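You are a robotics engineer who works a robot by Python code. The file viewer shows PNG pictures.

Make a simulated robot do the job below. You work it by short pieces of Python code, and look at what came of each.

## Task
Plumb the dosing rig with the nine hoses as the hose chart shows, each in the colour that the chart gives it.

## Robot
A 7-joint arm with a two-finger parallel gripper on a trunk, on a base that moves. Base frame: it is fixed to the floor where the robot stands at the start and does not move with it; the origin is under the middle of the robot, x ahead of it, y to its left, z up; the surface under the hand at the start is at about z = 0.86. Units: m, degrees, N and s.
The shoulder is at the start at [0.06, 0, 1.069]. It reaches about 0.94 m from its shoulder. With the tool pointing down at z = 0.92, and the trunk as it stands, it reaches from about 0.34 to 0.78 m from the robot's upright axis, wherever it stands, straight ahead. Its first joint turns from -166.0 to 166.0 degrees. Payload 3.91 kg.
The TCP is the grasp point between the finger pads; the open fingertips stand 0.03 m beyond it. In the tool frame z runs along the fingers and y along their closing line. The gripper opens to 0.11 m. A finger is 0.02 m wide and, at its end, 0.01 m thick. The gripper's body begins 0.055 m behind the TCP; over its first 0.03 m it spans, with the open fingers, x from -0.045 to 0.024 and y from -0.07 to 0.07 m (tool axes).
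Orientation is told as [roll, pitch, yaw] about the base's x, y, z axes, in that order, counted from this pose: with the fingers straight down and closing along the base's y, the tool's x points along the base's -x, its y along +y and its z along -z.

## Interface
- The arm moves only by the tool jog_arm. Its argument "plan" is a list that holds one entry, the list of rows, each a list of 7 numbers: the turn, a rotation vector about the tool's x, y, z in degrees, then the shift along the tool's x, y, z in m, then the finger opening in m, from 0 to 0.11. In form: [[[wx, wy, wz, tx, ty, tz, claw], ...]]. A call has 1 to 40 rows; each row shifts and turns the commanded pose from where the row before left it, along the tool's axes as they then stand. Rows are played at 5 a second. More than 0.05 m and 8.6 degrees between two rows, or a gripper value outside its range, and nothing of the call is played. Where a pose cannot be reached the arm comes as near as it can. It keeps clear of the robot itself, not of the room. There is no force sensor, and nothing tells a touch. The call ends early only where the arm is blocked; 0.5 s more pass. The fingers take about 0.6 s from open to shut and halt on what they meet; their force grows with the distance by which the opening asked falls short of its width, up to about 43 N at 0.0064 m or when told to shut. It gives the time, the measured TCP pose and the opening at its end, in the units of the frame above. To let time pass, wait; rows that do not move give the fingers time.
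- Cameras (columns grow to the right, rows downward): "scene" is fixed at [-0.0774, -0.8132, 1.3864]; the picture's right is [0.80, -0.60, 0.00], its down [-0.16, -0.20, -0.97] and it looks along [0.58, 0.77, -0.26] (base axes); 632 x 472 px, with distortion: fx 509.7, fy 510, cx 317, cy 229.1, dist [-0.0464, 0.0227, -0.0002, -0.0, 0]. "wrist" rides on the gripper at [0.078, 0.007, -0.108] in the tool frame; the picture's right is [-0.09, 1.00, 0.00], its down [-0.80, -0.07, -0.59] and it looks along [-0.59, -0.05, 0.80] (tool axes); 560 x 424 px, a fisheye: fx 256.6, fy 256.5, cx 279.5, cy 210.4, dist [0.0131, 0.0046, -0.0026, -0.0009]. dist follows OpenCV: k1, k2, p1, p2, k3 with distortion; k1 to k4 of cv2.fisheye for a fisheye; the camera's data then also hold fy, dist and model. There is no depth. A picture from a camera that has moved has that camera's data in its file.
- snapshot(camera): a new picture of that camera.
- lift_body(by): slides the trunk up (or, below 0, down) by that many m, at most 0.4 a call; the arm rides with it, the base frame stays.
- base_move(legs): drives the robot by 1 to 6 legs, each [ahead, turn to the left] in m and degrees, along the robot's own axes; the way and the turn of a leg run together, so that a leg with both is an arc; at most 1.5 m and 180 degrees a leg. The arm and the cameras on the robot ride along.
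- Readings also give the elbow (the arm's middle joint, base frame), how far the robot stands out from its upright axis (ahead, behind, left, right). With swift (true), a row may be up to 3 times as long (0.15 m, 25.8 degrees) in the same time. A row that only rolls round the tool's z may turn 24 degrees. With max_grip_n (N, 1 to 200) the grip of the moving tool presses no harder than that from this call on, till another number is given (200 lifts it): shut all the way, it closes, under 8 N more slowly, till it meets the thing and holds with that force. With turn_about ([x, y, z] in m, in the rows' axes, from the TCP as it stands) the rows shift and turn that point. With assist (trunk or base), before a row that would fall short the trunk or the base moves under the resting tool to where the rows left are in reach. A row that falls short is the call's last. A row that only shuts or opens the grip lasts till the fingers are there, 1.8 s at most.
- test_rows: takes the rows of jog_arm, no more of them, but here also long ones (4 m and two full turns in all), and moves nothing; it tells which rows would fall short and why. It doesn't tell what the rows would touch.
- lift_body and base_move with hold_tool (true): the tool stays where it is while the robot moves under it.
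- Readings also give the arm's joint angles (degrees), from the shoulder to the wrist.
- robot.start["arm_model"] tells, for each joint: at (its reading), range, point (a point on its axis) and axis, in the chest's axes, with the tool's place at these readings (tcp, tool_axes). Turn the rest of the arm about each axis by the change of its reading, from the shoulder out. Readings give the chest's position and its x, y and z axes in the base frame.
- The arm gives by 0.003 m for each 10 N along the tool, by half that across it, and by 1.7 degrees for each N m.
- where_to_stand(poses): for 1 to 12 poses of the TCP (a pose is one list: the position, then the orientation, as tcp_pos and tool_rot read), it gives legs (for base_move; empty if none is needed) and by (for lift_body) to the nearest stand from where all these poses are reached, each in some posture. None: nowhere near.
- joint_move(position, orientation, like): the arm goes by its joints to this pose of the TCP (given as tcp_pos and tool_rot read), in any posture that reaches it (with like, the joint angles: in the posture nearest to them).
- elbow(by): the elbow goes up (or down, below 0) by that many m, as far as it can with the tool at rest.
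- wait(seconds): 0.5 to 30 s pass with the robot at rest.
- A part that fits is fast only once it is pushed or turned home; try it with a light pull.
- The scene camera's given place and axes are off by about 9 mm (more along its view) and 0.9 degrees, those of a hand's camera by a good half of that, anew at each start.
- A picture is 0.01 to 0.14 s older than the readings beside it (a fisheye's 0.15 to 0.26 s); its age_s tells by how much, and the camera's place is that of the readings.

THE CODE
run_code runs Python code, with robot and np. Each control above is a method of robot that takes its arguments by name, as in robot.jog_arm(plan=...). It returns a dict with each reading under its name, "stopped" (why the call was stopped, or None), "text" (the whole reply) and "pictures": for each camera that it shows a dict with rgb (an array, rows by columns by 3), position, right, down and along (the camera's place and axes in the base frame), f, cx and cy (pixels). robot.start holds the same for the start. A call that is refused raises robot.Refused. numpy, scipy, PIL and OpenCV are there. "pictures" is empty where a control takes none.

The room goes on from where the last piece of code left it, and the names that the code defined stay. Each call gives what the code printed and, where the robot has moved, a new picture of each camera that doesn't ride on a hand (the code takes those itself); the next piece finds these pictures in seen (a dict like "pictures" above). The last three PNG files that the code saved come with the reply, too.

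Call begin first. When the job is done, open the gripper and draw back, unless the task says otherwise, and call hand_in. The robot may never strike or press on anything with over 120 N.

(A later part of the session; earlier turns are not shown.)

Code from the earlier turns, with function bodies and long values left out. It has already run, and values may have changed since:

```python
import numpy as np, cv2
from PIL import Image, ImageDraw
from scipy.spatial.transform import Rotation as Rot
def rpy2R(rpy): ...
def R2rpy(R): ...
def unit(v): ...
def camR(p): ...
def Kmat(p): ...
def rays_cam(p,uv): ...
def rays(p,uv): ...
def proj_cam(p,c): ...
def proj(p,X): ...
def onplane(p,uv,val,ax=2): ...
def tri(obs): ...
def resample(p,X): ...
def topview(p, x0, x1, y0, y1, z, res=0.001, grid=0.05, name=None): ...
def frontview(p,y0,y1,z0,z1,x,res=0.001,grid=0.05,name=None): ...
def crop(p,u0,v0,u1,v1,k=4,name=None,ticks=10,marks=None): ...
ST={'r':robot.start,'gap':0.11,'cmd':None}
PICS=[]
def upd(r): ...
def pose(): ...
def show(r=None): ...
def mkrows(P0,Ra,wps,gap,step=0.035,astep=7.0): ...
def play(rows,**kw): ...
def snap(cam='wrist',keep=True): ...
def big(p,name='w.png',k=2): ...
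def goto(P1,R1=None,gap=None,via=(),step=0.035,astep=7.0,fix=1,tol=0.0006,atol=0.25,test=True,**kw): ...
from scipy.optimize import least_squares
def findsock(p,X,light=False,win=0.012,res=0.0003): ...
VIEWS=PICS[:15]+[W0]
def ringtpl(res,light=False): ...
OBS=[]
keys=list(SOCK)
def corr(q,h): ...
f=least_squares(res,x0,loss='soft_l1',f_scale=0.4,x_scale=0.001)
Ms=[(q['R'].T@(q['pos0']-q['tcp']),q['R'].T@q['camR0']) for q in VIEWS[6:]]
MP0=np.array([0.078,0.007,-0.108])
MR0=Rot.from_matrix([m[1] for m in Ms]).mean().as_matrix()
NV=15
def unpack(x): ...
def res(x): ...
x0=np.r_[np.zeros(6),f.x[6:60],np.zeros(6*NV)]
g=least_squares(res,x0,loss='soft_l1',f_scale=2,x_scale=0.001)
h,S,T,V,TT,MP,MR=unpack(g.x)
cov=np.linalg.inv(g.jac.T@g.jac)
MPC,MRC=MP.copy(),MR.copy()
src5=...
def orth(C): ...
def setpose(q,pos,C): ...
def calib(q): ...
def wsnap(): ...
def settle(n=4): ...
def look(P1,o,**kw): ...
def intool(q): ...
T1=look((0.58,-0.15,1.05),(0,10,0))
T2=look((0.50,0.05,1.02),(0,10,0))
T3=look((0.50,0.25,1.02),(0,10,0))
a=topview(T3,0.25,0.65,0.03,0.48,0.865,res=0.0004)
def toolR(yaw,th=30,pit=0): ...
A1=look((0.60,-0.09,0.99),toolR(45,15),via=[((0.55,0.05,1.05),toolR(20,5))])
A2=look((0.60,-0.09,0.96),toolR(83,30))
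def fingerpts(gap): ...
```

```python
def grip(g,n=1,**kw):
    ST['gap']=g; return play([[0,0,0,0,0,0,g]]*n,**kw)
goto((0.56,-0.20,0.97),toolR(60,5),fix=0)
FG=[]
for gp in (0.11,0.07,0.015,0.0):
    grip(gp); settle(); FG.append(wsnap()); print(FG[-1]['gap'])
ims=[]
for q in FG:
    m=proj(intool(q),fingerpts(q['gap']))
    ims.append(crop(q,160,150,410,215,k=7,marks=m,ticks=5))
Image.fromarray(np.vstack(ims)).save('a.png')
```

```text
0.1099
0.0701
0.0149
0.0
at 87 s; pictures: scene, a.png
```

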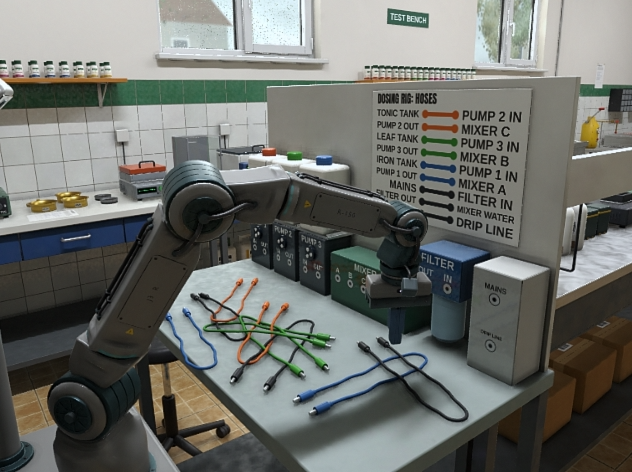

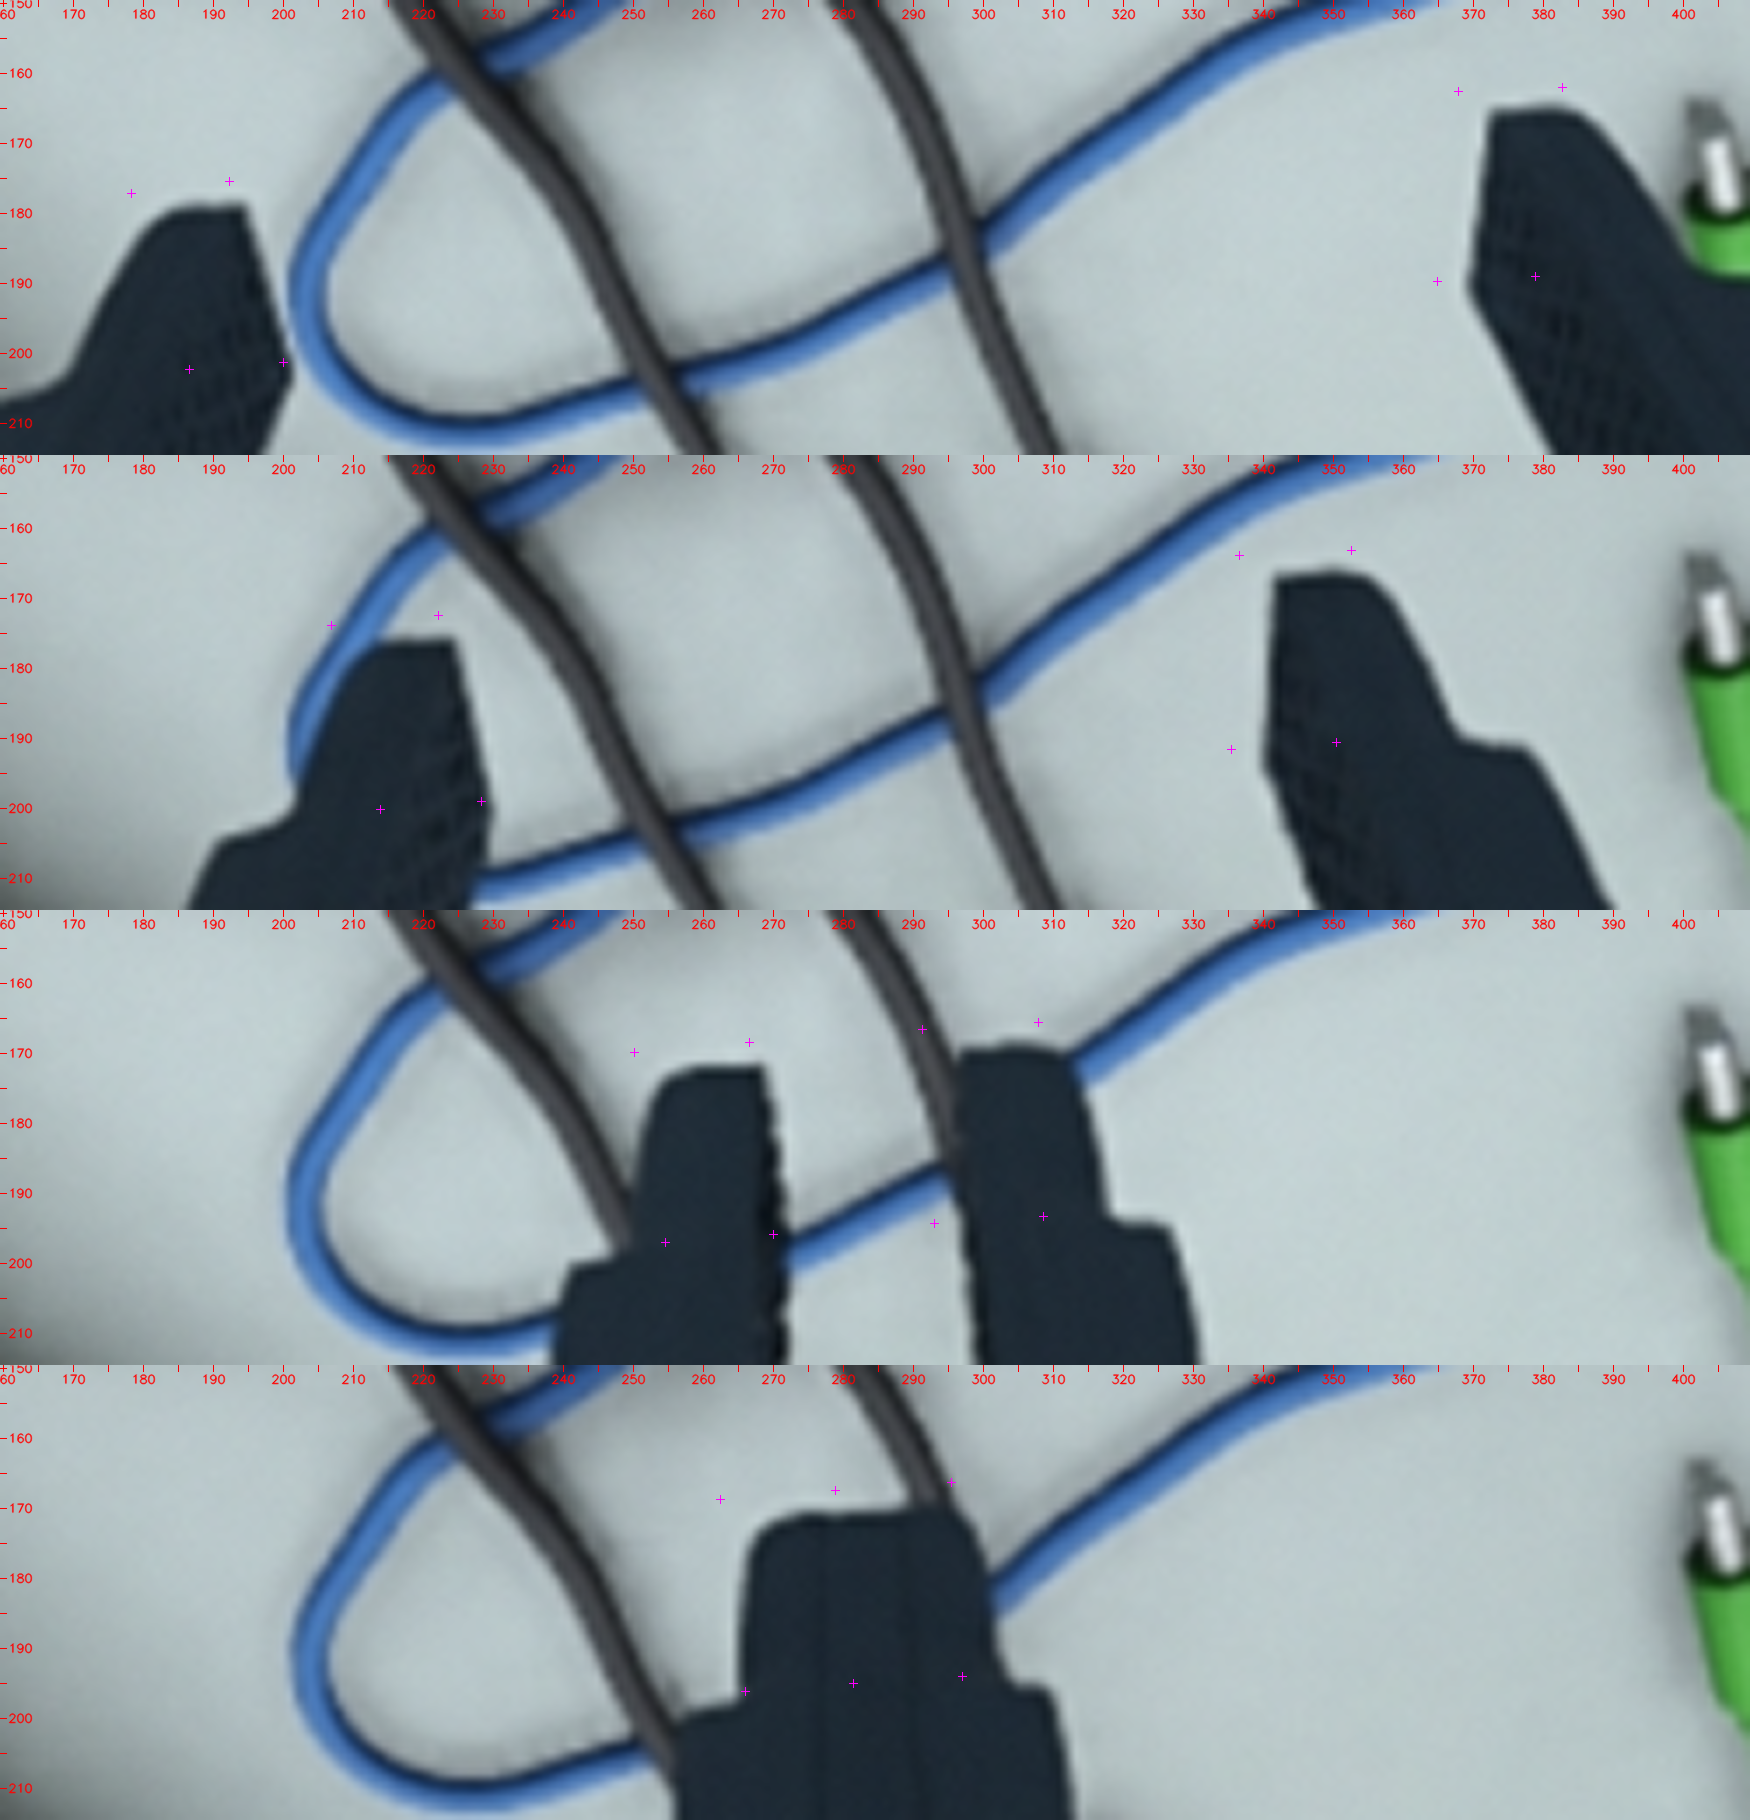

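```python
FO=[(0.1099,-1,1,(194.6,178.5)),(0.1099,1,1,(372.4,165.7)),(0.0701,-1,1,(224.4,175.7)),(0.0701,1,1,(341.7,166.8)),(0.0149,-1,1,(268.8,171.8)),(0.0149,1,1,(296.5,169.3)),
(0.1099,-1,-1,(201.5,203)),(0.1099,1,-1,(369.3,191)),(0.0701,-1,-1,(229.8,201)),(0.0701,1,-1,(339.8,194))]
def fres(MP,MR,d,e,wd):
    q=setpose(FG[0],MP,MR); out=[]
    for gp,s,f_,uv in FO:
        out+=list((proj(q,np.array([f_*wd,s*(gp/2+e),0.03])+d)[0]-uv)/np.array([0.3,0.3 if f_>0 else 1.0]))
    return out
ff=least_squares(lambda x:fres(MPC,MRC,x[:3],x[3],x[4]),[0,0,0,0,0.01],x_scale=0.001); print(ff.x,np.round(ff.fun,1))
EXTRA=[A1,A2,T1]
def res2(x):
    h,S,T,V,TT,MP,MR=unpack(x[:-2])
    return np.r_[res(x[:-2]),fres(MP,MR,np.zeros(3),x[-2],x[-1])]
g2=least_squares(res2,np.r_[g.x,0.0007,0.0095],loss='soft_l1',f_scale=2,x_scale=0.001)
print(g.cost,g2.cost,g2.x[:3],np.degrees(g2.x[3:6]),g2.x[-2:],np.round(g2.fun[-20:],1))
h2,S2,T2_,V2,TT2,MP2,MR2=unpack(g2.x[:-2])
print((S2-S).mean(0),(S2-S).std(0))
for i in range(NV): print(i,'cam',np.round(T2_[i,:3]*1000,1),np.round(np.degrees(T2_[i,3:]),2),'tcp',np.round((TT2[i][0]-VIEWS[i]['tcp'])*1000,1))
```

```text
[-0.0014  0.0021 -0.0008  0.0009  0.0095] [-0.7 -0.1  0.1 -0.1 -0.3 -0.8 -0.5  0.7 -0.3 -0.5 -0.2  1.1  0.5 -0.1 -0.2  0.4  0.8 -0.3  1.  -0.9]
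55.23137488823106 65.12226170900553 [ 0.0044 -0.003   0.0011] [-0.4687  0.3005 -0.1869] [0.001  0.0095] [-0.7  0.1 -0.1 -0.2 -0.5 -0.7 -0.7  0.6 -0.7 -0.5 -0.3  1.1  0.5 -0.1 -0.2  0.3  0.7 -0.4  1.  -1. ]
[-0.0007 -0.0021 -0.0015] [0.0005 0.0001 0.0001]
0 cam [ 0.6  3.6 -0.4] [-0.05  0.09 -0.02] tcp [0.3 2.7 1.4]
1 cam [-0.   2.1  1.5] [-0.02 -0.11 -0.  ] tcp [ 1.8 -1.2  0. ]
2 cam [-0.   0.1 -0.6] [ 0.01  0.02 -0.  ] tcp [-0.8  0.3  1.2]
3 cam [-0.5  0.3 -0.3] [ 0.09  0.09 -0.  ] tcp [ 0.  -0.3  0.5]
4 cam [ 1.2  0.1 -1.7] [ 0.04 -0.01  0.07] tcp [-1.9  4.8  1.5]
5 cam [-0.3  1.3 -1.6] [-0.04  0.07  0.  ] tcp [ 0.7 -0.1  0.6]
6 cam [ 0.4 -0.1 -0.8] [ 0.07  0.09 -0.01] tcp [0.8 0.9 0.1]
7 cam [ 0.9  0.6 -0.4] [-0.1  -0.07 -0.05] tcp [-0.  -0.3  1. ]
8 cam [ 1.  -0.7 -0.9] [ 0.01 -0.01  0.01] tcp [-0.3  0.2  0.5]
9 cam [ 0.1  0.1 -0.6] [-0.02 -0.03  0.01] tcp [-0.5  0.1  0.5]
10 cam [-1.3 -0.4 -1. ] [ 0.01  0.01 -0.01] tcp [-0.8 -0.8  0.3]
11 cam [ 0.2 -0.  -0.8] [ 0.04 -0.04  0.02] tcp [-0.7 -1.   1. ]
12 cam [-0.3  0.4 -0.3] [-0.07  0.02 -0.02] tcp [ 0.5 -0.7 -0.4]
13 cam [-0.7  0.7  0.2] [0.09 0.   0.04] tcp [-0.2 -0.7  1.3]
14 cam [ 0.4 -1.  -1.5] [-0.02 -0.06  0.02] tcp [ 0.5 -0.3  1.5]
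at 87 s; pictures: none, as the robot has not moved
```

```python
MPC,MRC=MP2.copy(),MR2.copy(); SOCK={k:S2[i].copy() for i,k in enumerate(keys)}
np.savez('cal.npz',MPC=MPC,MRC=MRC,MP0=MP0,MR0=MR0,S=S2)
T1,T2,T3,A1,A2=[calib(q) for q in (T1,T2,T3,A1,A2)]
src6=r'''
from scipy.ndimage import map_coordinates
from scipy.spatial import ConvexHull
PL={'r':0.0072,'L':0.028,'tl':0.012,'tr':0.0033}
def axis(yaw,pit): 
    y,p=np.radians(yaw),np.radians(pit); return np.array([np.cos(y)*np.cos(p),np.sin(y)*np.cos(p),np.sin(p)])
def frame(a):
    u=np.cross([0,0,1.],a)
    if np.linalg.norm(u)<0.2: u=np.array([0,1.,0])-a*a[1]
    u=unit(u); return u,np.cross(a,u)
def cylpts(c,a,s0,s1,r,n=48):
    u,v=frame(a); t=np.arange(n)*2*np.pi/n; ring=r*(np.outer(np.cos(t),u)+np.outer(np.sin(t),v))
    return np.vstack([c+a*s0+ring,c+a*s1+ring])
def outline(q,c,a,s0,s1,r,sp=1.0):
    """silhouette samples: (param coords s,theta), uv, normals"""
    n=48; uv=proj(q,cylpts(c,a,s0,s1,r,n)); hv=ConvexHull(uv).vertices
    out=[];cen=uv.mean(0)
    for i,j in zip(hv,np.roll(hv,-1)):
        d=uv[j]-uv[i]; L=np.linalg.norm(d)
        if L<1e-6: continue
        nr=np.array([d[1],-d[0]])/L
        if nr@(uv[i]-cen)<0: nr=-nr
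        m=max(1,int(L/sp))
        for k in range(m):
            w=(k+.5)/m; out.append((i,j,w,*(uv[i]*(1-w)+uv[j]*w),*nr,L/m))
    return np.array(out)
def feat(q,col):
    im=q['rgb'].astype(np.float32)
    R_,G_,B_=im[...,0],im[...,1],im[...,2]; s=im.sum(2)+30
    if col=='k': return -np.log(im.max(2)+25)*0.7
    if col=='o': return (R_-B_)/s*2.5
    if col=='g': return (G_-0.5*(R_+B_))/s*3.5
    if col=='b': return (B_-R_)/s*3
def fitplug(qs,c,yaw,col,pit=0,free=(0,1,3),dims=False,wins=(5,3,2,1.5,1.5),mask=None,prior=None):
    x=np.array([*c,yaw,pit,PL['r'],PL['L']],float); free=list(free)+([5,6] if dims else [])
    F=[feat(q,col) for q in qs]; sc=np.array([.001,.001,.001,2,2,.001,.001]); x00=x.copy()
    for win in wins:
        a=axis(x[3],x[4]); D=[]
        for q,f in zip(qs,F):
            o=outline(q,x[:3],a,-x[6]/2,x[6]/2,x[5])
            t=np.arange(-win,win+.01,0.1)
            U=o[:,3:4]+o[:,5:6]*t; V=o[:,4:5]+o[:,6:7]*t
            gg=map_coordinates(f,[V-0.8*o[:,6:7],U-0.8*o[:,5:6]],order=1,mode='nearest')-map_coordinates(f,[V+0.8*o[:,6:7],U+0.8*o[:,5:6]],order=1,mode='nearest')
            gs=gg*np.exp(-0.5*(t/(win*1.5))**2); k=gs.argmax(1); g_=gg[np.arange(len(k)),k]
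            g2=np.maximum(gg-0.6*g_[:,None],0)*(np.abs(t[None]-t[k][:,None])<1.5); tt=(g2*t).sum(1)/(g2.sum(1)+1e-9)
            ok=(g_>0.10)&(k>0)&(k<len(t)-1)
            # leave out where the collar and hose join
            hb=cv2.convexHull(proj(q,cylpts(x[:3],a,-x[6]/2-0.02,-x[6]/2,0.0055)).astype(np.float32))
            ok&=np.array([cv2.pointPolygonTest(hb,(float(u),float(v)),False)<0 for u,v in o[:,3:5]])
            if mask is not None: ok&=mask(o[:,3:5])
            D.append((o[ok],o[ok,3:5]+o[ok,5:7]*tt[ok,None],np.sqrt(o[ok,7]*np.minimum(g_[ok]/0.3,1))))
        def rs(z):
            y=x.copy(); y[free]=z; a=axis(y[3],y[4]); out=[]
            for q,(o,e,w) in zip(qs,D):
                uv=proj(q,cylpts(y[:3],a,-y[6]/2,y[6]/2,y[5]))
                m=uv[o[:,0].astype(int)]*(1-o[:,2:3])+uv[o[:,1].astype(int)]*o[:,2:3]
                out.append(((m-e)*o[:,5:7]).sum(1)*w)
            out.append(((y-x00)/sc*(0.02 if prior is None else np.array(prior)))[free])
            return np.concatenate(out)
        f_=least_squares(rs,x[free],x_scale=sc[free],loss='cauchy',f_scale=0.5); x[free]=f_.x
    return x,float(np.sqrt(np.median(f_.fun**2))),[len(d[0]) for d in D]
def drawplug(q,x,k=6,half=35,extra=None):
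    a=axis(x[3],x[4]); c=proj(q,x[:3])[0]; H,W=q['rgb'].shape[:2]
    u0=int(np.clip(c[0]-half,0,W-2*half)); v0=int(np.clip(c[1]-half,0,H-2*half))
    im=crop(q,u0,v0,u0+2*half,v0+2*half,k=k,marks=extra)
    for s0,s1,r in((-x[6]/2,x[6]/2,x[5]),(x[6]/2,x[6]/2+PL['tl'],PL['tr'])):
        for u,v in outline(q,x[:3],a,s0,s1,r)[::2,3:5]:
            cv2.circle(im,(int(round((u-u0+.5)*k-.5)),int(round((v-v0+.5)*k-.5))),1,(255,0,255),-1)
    return im
def sv(ims,name='a.png'):
    h=max(i.shape[0] for i in ims)
    Image.fromarray(np.hstack([np.pad(i,((0,h-i.shape[0]),(0,4),(0,0))) for i in ims])).save(name)
'''
open('h6.py','w').write(src6); exec(src6)
x,e,n=fitplug([T1,A1,A2],(0.595,-0.073,0.867),80,'k',free=(0,1,2,3,4),dims=True); print(x,e,n)
ims=[drawplug(q,x) for q in (T1,A1,A2)]; sv(ims)
x,e,n=fitplug([T1,A1,A2],(0.643,-0.083,0.867),80,'k',free=(0,1,2,3,4),dims=True); print(x,e,n)
x,e,n=fitplug([T1,T2,A1,A2],(0.48,-0.075,0.867),-93,'g',free=(0,1,2,3,4),dims=True); print(x,e,n)
sv([drawplug(q,x) for q in (T1,T2,A1,A2)],'b.png')
x,e,n=fitplug([T1,T2,A1,A2],(0.426,-0.067,0.867),-90,'g',free=(0,1,2,3,4),dims=True); print(x,e,n)
x,e,n=fitplug([T2,T3],(0.55,0.247,0.867),45,'o',free=(0,1,2,3,4),dims=True); print(x,e,n)
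# foot line of the rig
for q in (calib(PICS[6]),calib(PICS[12])):
    im=frontview(q,0.05,0.3,0.85,0.87,0.7142,res=0.0001,grid=0).astype(float).mean(2)
    cols=im[:,200:500] if q['tcp'][1]>0.2 else im[:,1500:2300]
    pr=cols.mean(1); print('foot z',0.87-np.argmax(np.gradient(cv2.GaussianBlur(pr[:,None],(0,0),3)[:,0]))*0.0001)
```

```text
[ 0.5946 -0.0759  0.8685 77.3541 -2.8355  0.0069  0.026 ] 0.15309333875439987 [73, 84, 80]
[ 0.6413 -0.0867  0.8693 75.8873 -4.0754  0.0069  0.0258] 0.10953302764614581 [70, 79, 77]
[  0.4797  -0.0754   0.867  -96.3985  -1.7369   0.0068   0.0259] 0.27262477086032205 [78, 73, 77, 77]
[  0.4248  -0.0664   0.8666 -88.8502  -2.0155   0.0068   0.0258] 0.23836601776859587 [77, 75, 36, 65]
[ 0.544   0.2449  0.8717 46.823  -8.7329  0.0069  0.0252] 0.17511098569717332 [60, 73]
foot z 0.8617
foot z 0.8623
at 87 s; pictures: a.png, b.png
```

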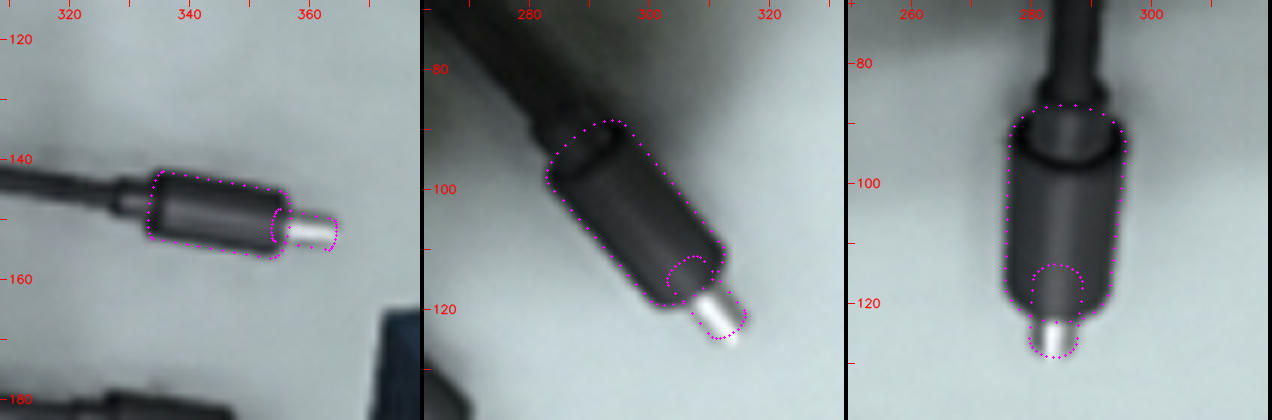

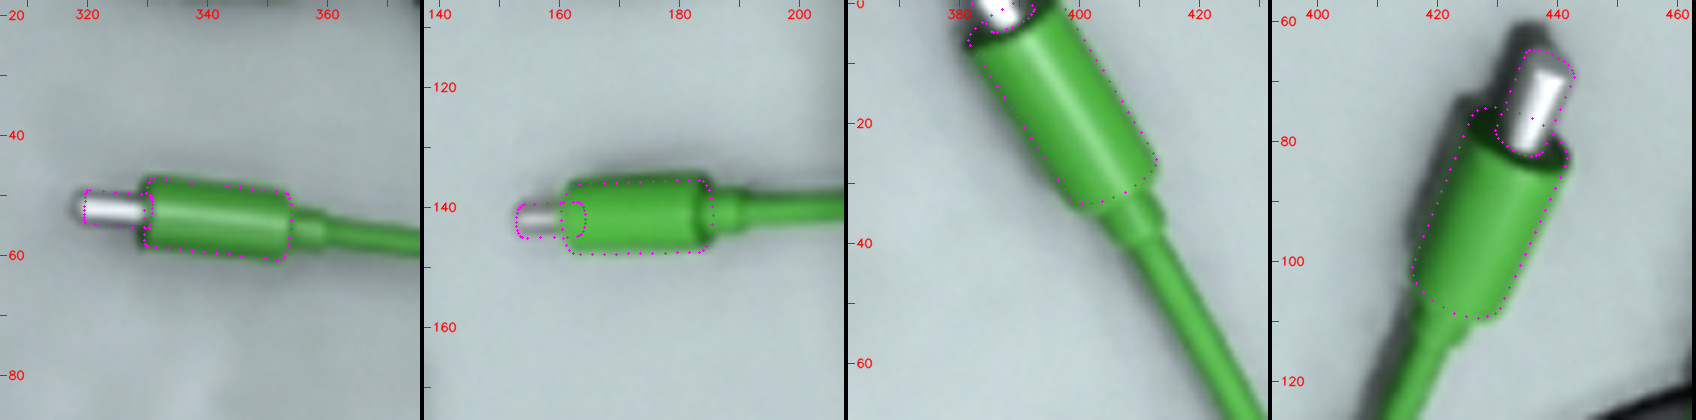

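```python
PL.update(r=0.0069,L=0.026,tl=0.0125,tr=0.0033)
src7=r'''
ZT=0.860
def gR(yaw,th=30,roll=0):
    return Rot.from_euler('z',yaw,degrees=True).as_matrix()@Rot.from_euler('x',roll,degrees=True).as_matrix()@rpy2R([0,-th,0])
def graspP(c,yaw,R,clear=0.0008,back=0.003,gap=0.028):
    a=axis(yaw,0); pts=fingerpts(gap)@R.T
    z=max(ZT+clear-pts[:,2].min(), c[2]-0.0075-pts[:,2].min())
    da=(pts@a).max()+back-PL['L']/2
    P=np.array(c[:3])-a*da; P[2]=z
    # plug axis must lie in the tool's x-z plane
    n=np.cross([0,0,1.],a); y=R[:,1]
    P=P+n*((np.array(c[:3])-P)@y)/(n@y)
    return P
def rel(dP,dR=None,**kw):
    P,R=pose()
    return goto(P+np.array(dP,float),R if dR is None else dR@R,fix=0,**kw)
def servo(q,P1,R1,**kw):
    """go to P1,R1 given in the frame in which picture q has the tool at q['Pt'],q['Rt']"""
    return rel(np.array(P1)-q['Pt'],R1@q['Rt'].T,**kw)
'''
open('h7.py','w').write(src7); exec(src7)
c=np.array([0.6413,-0.0867,0.8685]); yaw=76; Rg=gR(yaw,30,-6)
print(Rg[:,2]); Pg=graspP(c,yaw,Rg); print(Pg)
ST['gap']=0.028
q1=look(Pg+[-0.02,0,0.06],Rg)
x,e,n=fitplug([q1],c,yaw,'k',pit=-3); print(x,e,n)
sv([q1['rgb'],drawplug(q1,x)])
```

```text
[ 0.2088  0.4632 -0.8613]
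[ 0.6354 -0.0993  0.8943]
t 88.8 tcp [0.6121, -0.0971, 0.9547] rot [-7.4, -30.1, 79.4] gap 0.0281 q [54.4, 33.3, 48.8, 88.8, 6.8, 60.2, -93.0] elb [0.2156, -0.1705, 1.2236] base [-0.001, 0.001, -0.0] trunk [-0.364, 0.246]  
[ 0.6419 -0.0861  0.8685 76.1933 -3.      0.0069  0.026 ] 0.12661112131235683 [78]
at 89 s; pictures: scene, a.png
```

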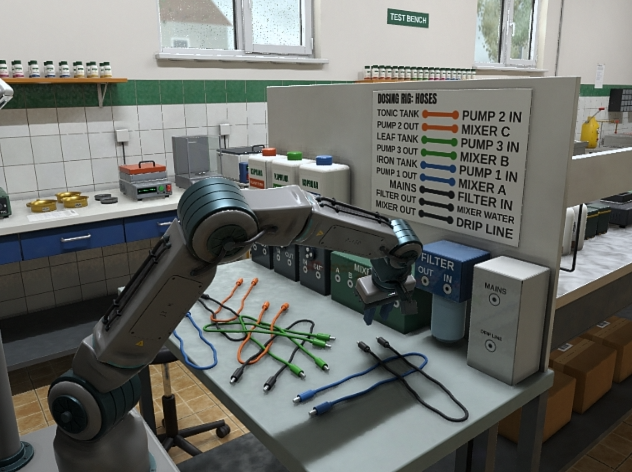

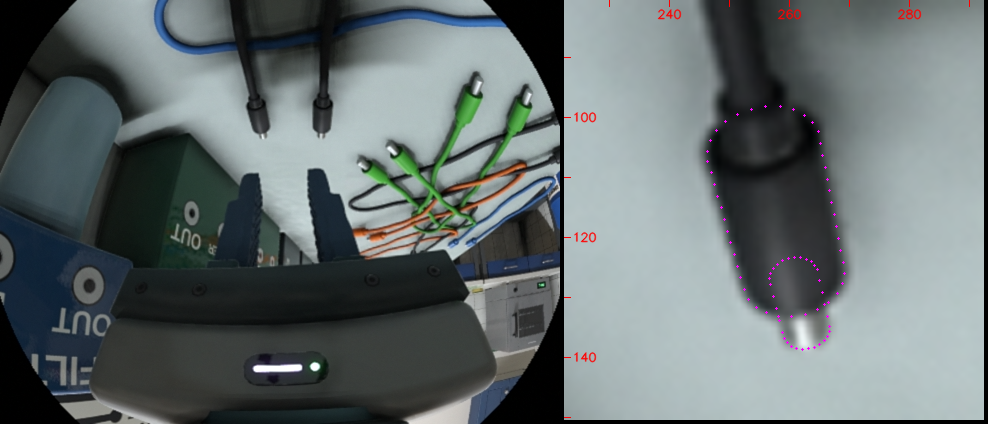

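```python
Rg=gR(x[3],30,-5); Pg=graspP(x[:3],x[3],Rg,clear=0.0003)
servo(q1,Pg+[0,0,0.018],Rg); settle(); show(); q2=wsnap()
x2,e,n=fitplug([q2],x[:3],x[3],'k',pit=-3); print(x2,e,n)
print(graspP(x2[:3],x2[3],Rg,clear=0.0003)-q2['Pt'])
sv([q2['rgb'],drawplug(q2,x2,half=45,k=5)])
```

```text
t 90.6 tcp [0.6371, -0.0995, 0.9102] rot [-5.4, -29.6, 79.2] gap 0.0281 q [50.2, 40.2, 47.1, 85.3, 1.8, 58.8, -91.0] elb [0.2511, -0.1866, 1.1919] base [-0.001, 0.001, -0.0] trunk [-0.364, 0.246]  
[ 0.6422 -0.0862  0.8685 76.464  -3.      0.0069  0.026 ] 0.14161898352990046 [72]
[-0.0007  0.0003 -0.0173]
at 91 s; pictures: scene, a.png
```

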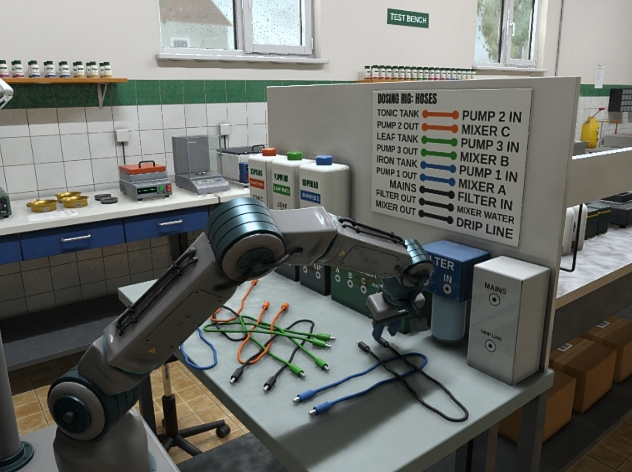

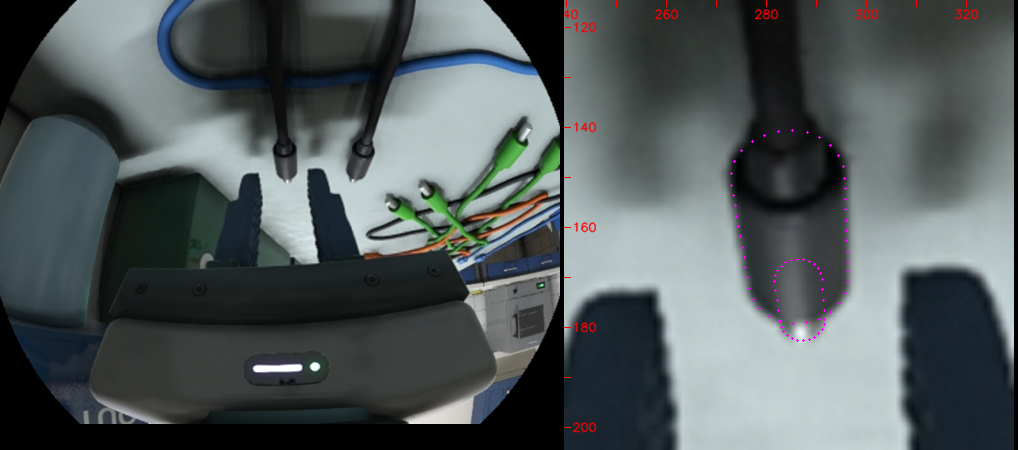

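```python
Pg=graspP(x2[:3],x2[3],Rg,clear=0.0003)
servo(q2,Pg,Rg,step=0.01); settle(); show(); q3=wsnap()
x3,e,n=fitplug([q1,q2,q3],x2[:3],x2[3],'k',pit=-3,free=(0,1,2,3,4)); print(x3,e,n)
grip(0.0,max_grip_n=200); settle(); show(); q4=wsnap()
rel([-0.01,0,0.03]); settle(); show(); q5=wsnap()
def totool(q,x):
    return q['Rt'].T@(x[:3]-q['Pt']), q['Rt'].T@axis(x[3],x[4])
print(totool(q3,x3))
sv([drawplug(q3,x3),drawplug(q4,x3),crop(q5,250,140,320,210,k=6)]); big(q5)
```

```text
t 91.8 tcp [0.6376, -0.0992, 0.8935] rot [-5.8, -30.0, 79.1] gap 0.0281 q [50.4, 41.4, 46.9, 86.6, 1.7, 56.6, -91.8] elb [0.253, -0.1902, 1.1865] base [-0.001, 0.001, -0.0] trunk [-0.364, 0.246]  
[ 0.6426 -0.0853  0.8674 76.8943 -0.3194  0.0069  0.026 ] 0.23770221500323976 [80, 76, 73]
t 92.9 tcp [0.6375, -0.099, 0.8938] rot [-6.0, -29.7, 79.4] gap 0.013 q [50.4, 41.1, 46.9, 87.0, 1.5, 56.1, -91.9] elb [0.2537, -0.1888, 1.189] base [-0.001, 0.001, -0.0] trunk [-0.364, 0.246]  
t 94.3 tcp [0.6259, -0.0998, 0.9233] rot [-6.1, -29.8, 79.3] gap 0.013 q [52.2, 38.1, 48.2, 87.0, 3.0, 58.9, -91.7] elb [0.2378, -0.1832, 1.2035] base [-0.001, 0.001, -0.0] trunk [-0.364, 0.246]  
(array([0.0004, 0.0007, 0.03  ]), array([-0.8625,  0.0113,  0.5059]))
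at 94 s; pictures: scene, a.png, w.png
```

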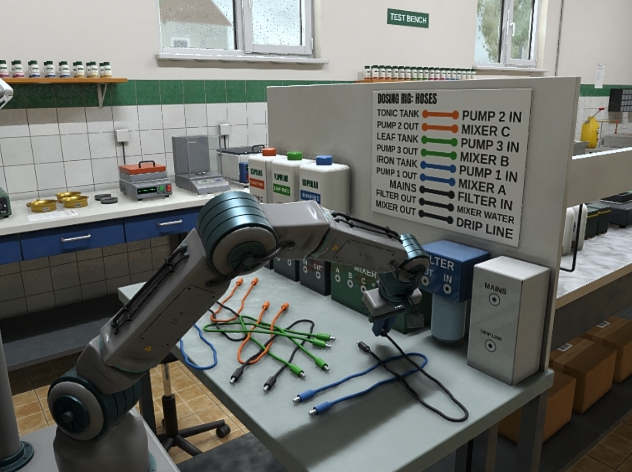

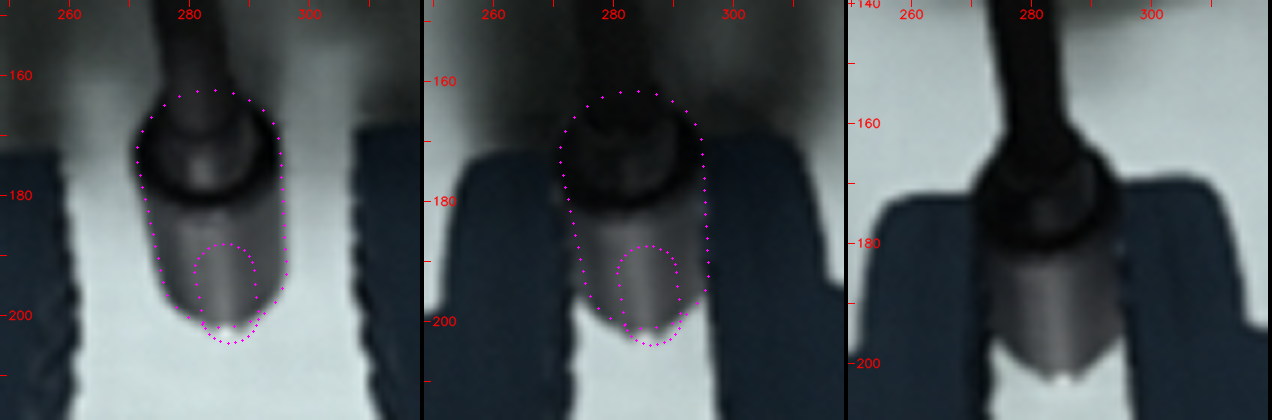

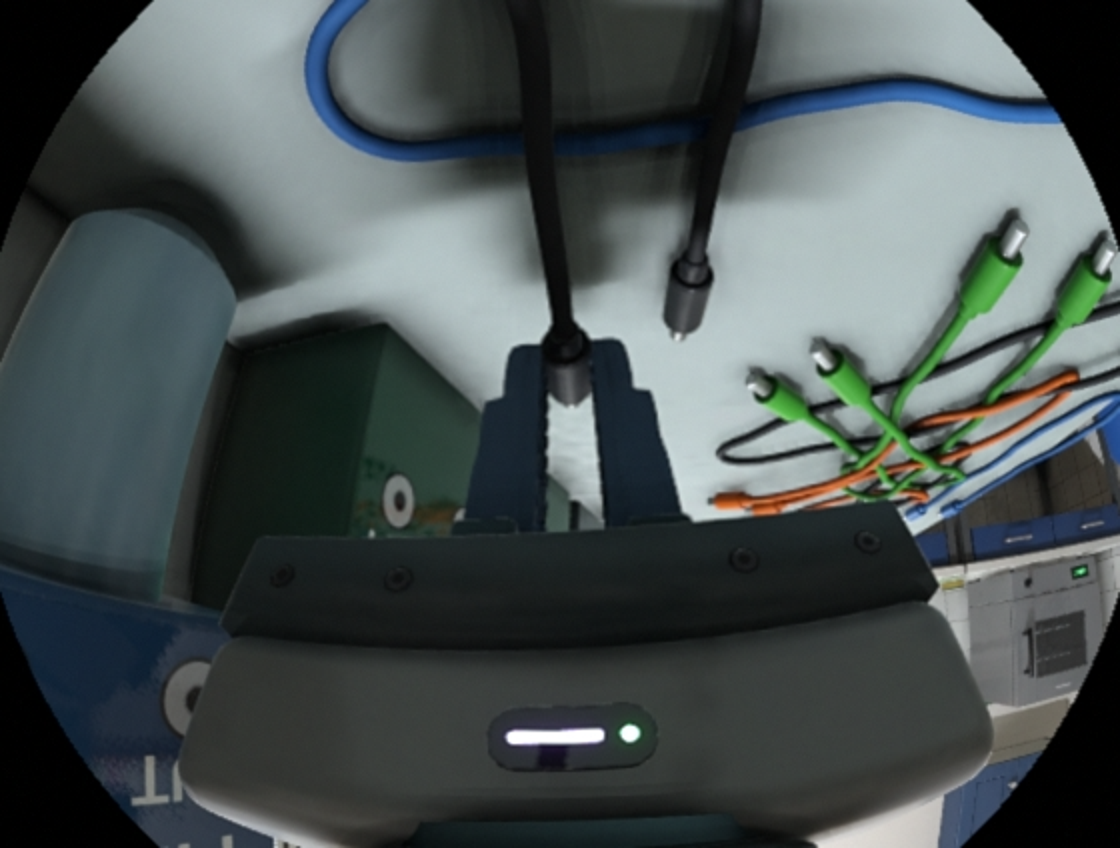

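```python
HC=np.array([0.0004,0.0,0.030]); HA=unit([-0.863,0,0.505])
def insR(HA,yaw=0,pit=0,roll=0):
    th=np.degrees(np.arctan2(HA[2],-HA[0]))
    return gR(yaw,th+pit,roll)
def tipP(R): return R@(HC+HA*(PL['L']/2+PL['tl']))
Ri=insR(HA)
Pi=SOCK['DRIP']-tipP(Ri); print(Pi,SOCK['DRIP'])
q6=look((0.57,-0.2,1.0),gR(30,30),via=[((0.60,-0.12,0.98),gR(65,30))])
big(q6)
```

```text
[ 0.673  -0.3037  0.9518] [ 0.7133 -0.3037  0.9257]
t 96.8 tcp [0.5723, -0.2002, 0.9992] rot [0.0, -30.1, 29.9] gap 0.013 q [62.6, 19.9, 39.6, 95.2, 15.9, 52.5, -64.6] elb [0.1531, -0.1264, 1.2665] base [-0.001, 0.001, -0.0] trunk [-0.364, 0.246]
at 97 s; pictures: scene, w.png
```

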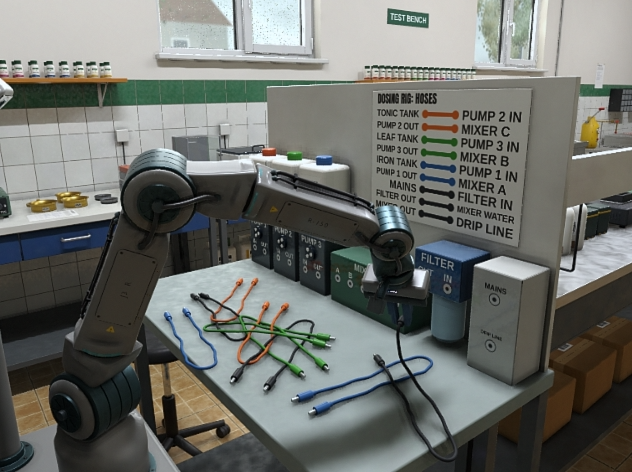

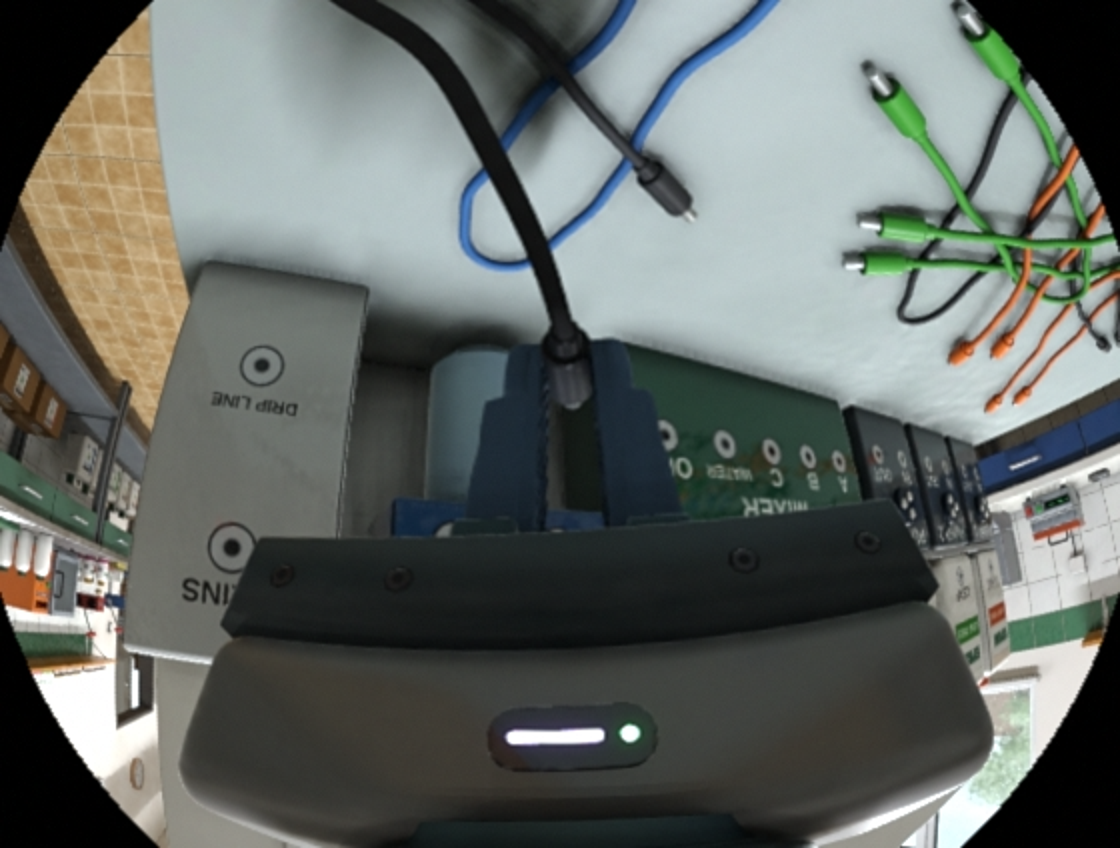

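```python
q7=look(Pi+[-0.04,0,0],Ri,via=[((0.58,-0.22,0.99),gR(-10,30))])
big(q7)
u,c_,Y=findsock(q7,SOCK['DRIP'],True); print(u,c_,Y,proj(q7,SOCK['DRIP']))
crop(seen['scene'],280,220,560,472,k=4,name='s.png') if False else None
s=robot.snapshot(camera='scene')['pictures']['scene']; crop(s,280,220,560,472,k=4,name='s.png');
```

```text
t 100.2 tcp [0.6328, -0.3035, 0.9523] rot [0.2, -30.4, -0.2] gap 0.013 q [51.9, 30.1, 26.5, 85.4, 4.3, 40.4, -34.1] elb [0.2085, -0.1654, 1.2328] base [-0.001, 0.001, -0.0] trunk [-0.364, 0.246]  
[288.0096 218.7452] 0.360702782869339 [ 0.7133 -0.3033  0.9248] [[287.6702 219.7903]]
at 100 s; pictures: scene, w.png, s.png
```

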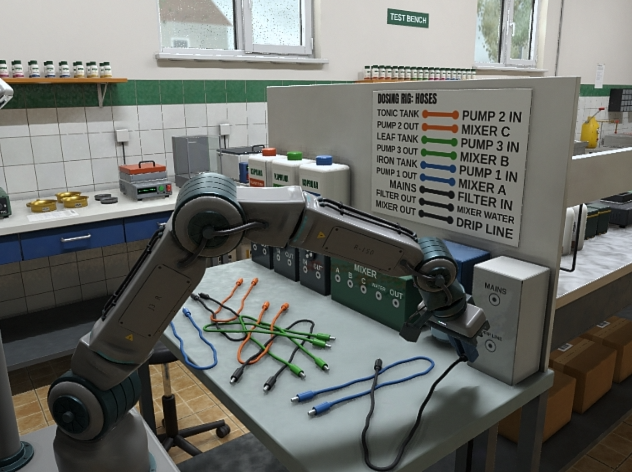

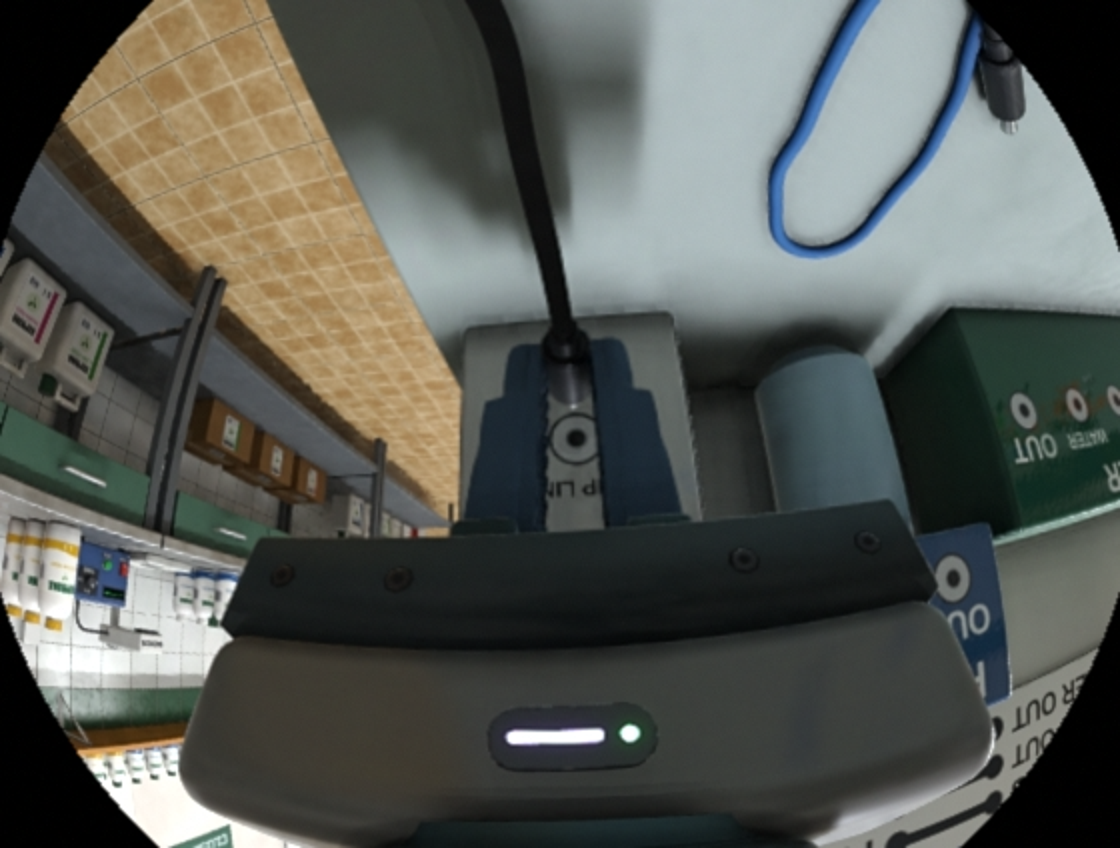

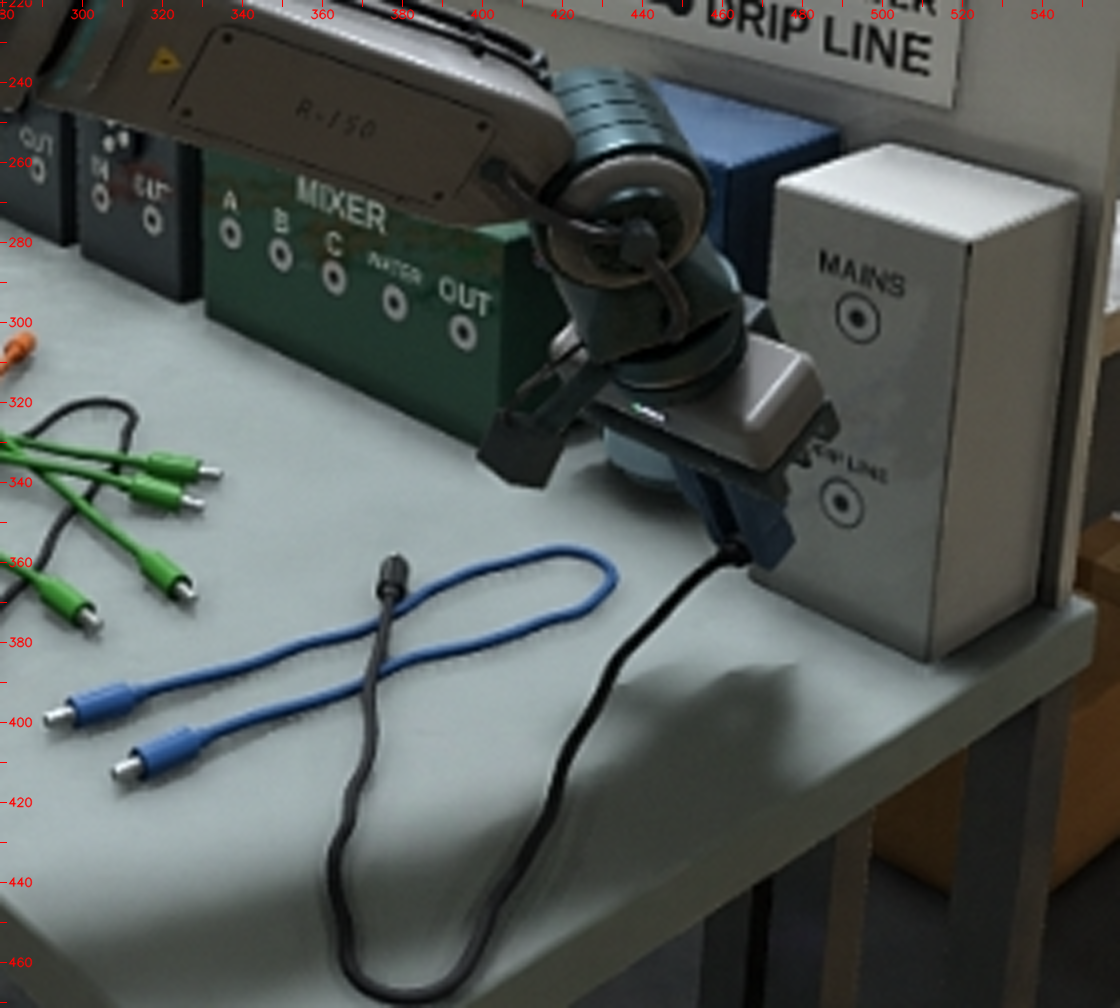

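```python
src8=r'''
def findhole(p,X,win=0.005,res=0.0002):
    n=int(0.0062/res); yy,xx=np.mgrid[-n:n+1,-n:n+1]*res; r=np.hypot(xx,yy)
    t=cv2.GaussianBlur(np.where(r<0.0038,0.0,1.0).astype(np.float32),(0,0),0.0007/res)
    m=n+int(win/res); zz,yy=np.mgrid[-m:m+1,-m:m+1]*res
    im=resample(p,np.dstack([np.full_like(yy,X[0]),X[1]+yy,X[2]+zz])).astype(np.float32).mean(2)
    c=cv2.matchTemplate(im,t,cv2.TM_CCOEFF_NORMED,mask=(r<0.0062).astype(np.float32))
    c=np.nan_to_num(c,nan=-1,posinf=-1,neginf=-1)
    i,j=np.unravel_index(c.argmax(),c.shape)
    return np.array([X[0],X[1]+(j+n-m)*res,X[2]+(i+n-m)*res]),float(c[i,j])
def handpic(q,extra=None,k=7):
    ti=intool(q); im=crop(q,250,150,320,240,k=k,marks=extra)
    for s0,s1,r in((-PL['L']/2,PL['L']/2,PL['r']),(PL['L']/2,PL['L']/2+PL['tl'],PL['tr'])):
        for u,v in outline(ti,HC,HA,s0,s1,r)[::2,3:5]:
            cv2.circle(im,(int(round((u-250+.5)*k-.5)),int(round((v-150+.5)*k-.5))),1,(255,0,255),-1)
    return im
def aligncheck(name):
    q=wsnap(); Y,c=findhole(q,SOCK[name]); tip=q['Pt']+tipP(q['Rt'])
    a=q['Rt']@HA
    print(name,'hole-map',np.round((Y-SOCK[name])*1000,1),'score %.2f'%c,'hole-tip',np.round((Y-tip)*1000,1),'axis yaw %.1f pitch %.1f'%(np.degrees(np.arctan2(a[1],a[0])),np.degrees(np.arcsin(a[2]))))
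    return q,Y,c,Y-tip
'''
open('h8.py','w').write(src8); exec(src8)
q,Y,c_,d=aligncheck('DRIP'); ims=[handpic(q,proj(q,Y))]
rel(d-[0.015,0,0],step=0.01); settle(); show()
q,Y,c_,d=aligncheck('DRIP'); ims.append(handpic(q,proj(q,Y)))
sv(ims)
```

```text
DRIP hole-map [ 0.  0. -1.] score 0.98 hole-tip [40.5 -0.2 -1.6] axis yaw -0.1 pitch 0.0
t 101.7 tcp [0.6576, -0.3049, 0.95] rot [0.2, -30.4, -0.2] gap 0.013 q [48.5, 33.5, 25.0, 80.0, 2.6, 41.8, -31.8] elb [0.2279, -0.1679, 1.2161] base [-0.001, 0.001, -0.0] trunk [-0.364, 0.246]  
DRIP hole-map [ 0.  -1.  -0.4] score 0.93 hole-tip [15.6  0.2  1.1] axis yaw -0.1 pitch 0.1
at 102 s; pictures: scene, a.png
```

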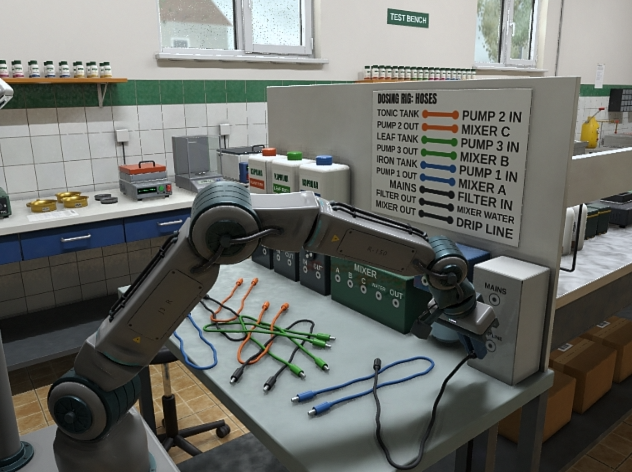

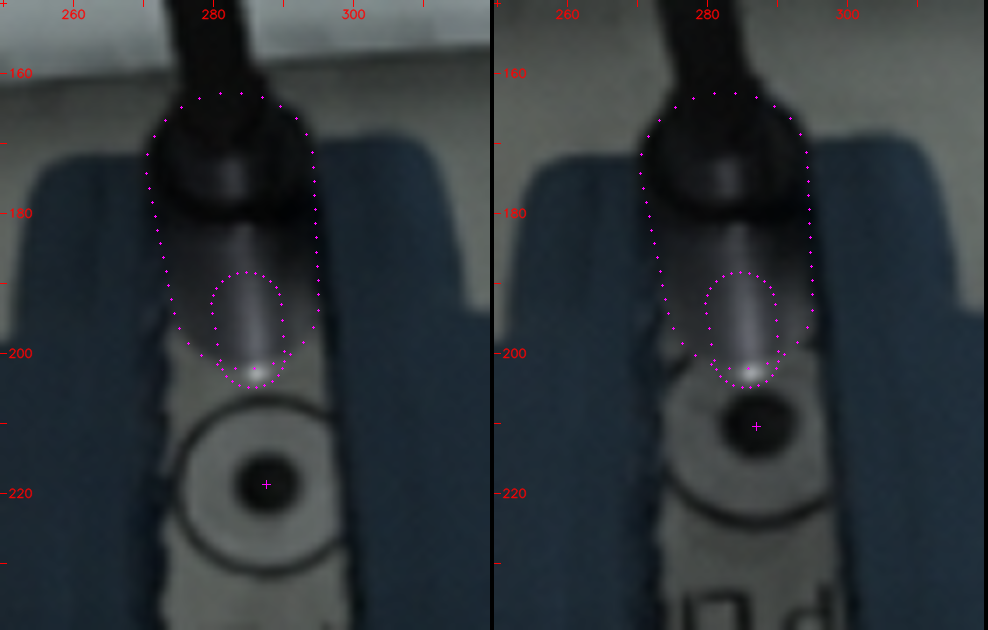

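```python
def shift(dP,step=0.004,R=None,**kw):
    R=pose()[1] if R is None else R
    dP=np.array(dP,float); n=int(max(1,np.ceil(np.linalg.norm(dP)/step-1e-6)))
    return play([[0,0,0,*map(float,R.T@dP/n),ST['gap']]]*n,**kw)
P0,R0_=pose(); cmd=np.zeros(3); ims=[]
for dd in ([0.012,0.0002,0.0008],[0.005,0,0],[0.004,0,0],[0.004,0,0],[0.003,0,0]):
    r=shift(dd,R=R0_); cmd+=dd; settle(); P,R=pose()
    print(np.round(cmd*1000,1),np.round((P-P0-cmd)*1000,1),r['tool_rot'],r['finger_gap'],r['stopped'])
    ims.append(handpic(wsnap(),k=5))
    if (P-P0-cmd)[0]<-0.003: break
sv(ims)
```

```text
[12.   0.2  0.8] [-0.5  1.8 -0.6] [0.1, -30.4, -0.2] 0.013 None
[17.   0.2  0.8] [-0.8  1.5  1.1] [0.2, -30.3, -0.3] 0.013 None
[21.   0.2  0.8] [-1.4  0.3  0.6] [0.0, -30.0, 0.1] 0.013 None
[25.   0.2  0.8] [-2.6  0.6  0.8] [0.2, -29.9, 0.1] 0.013 None
[28.   0.2  0.8] [-4.3  1.1  0.2] [0.2, -29.6, 0.2] 0.013 None
at 108 s; pictures: scene, a.png
```

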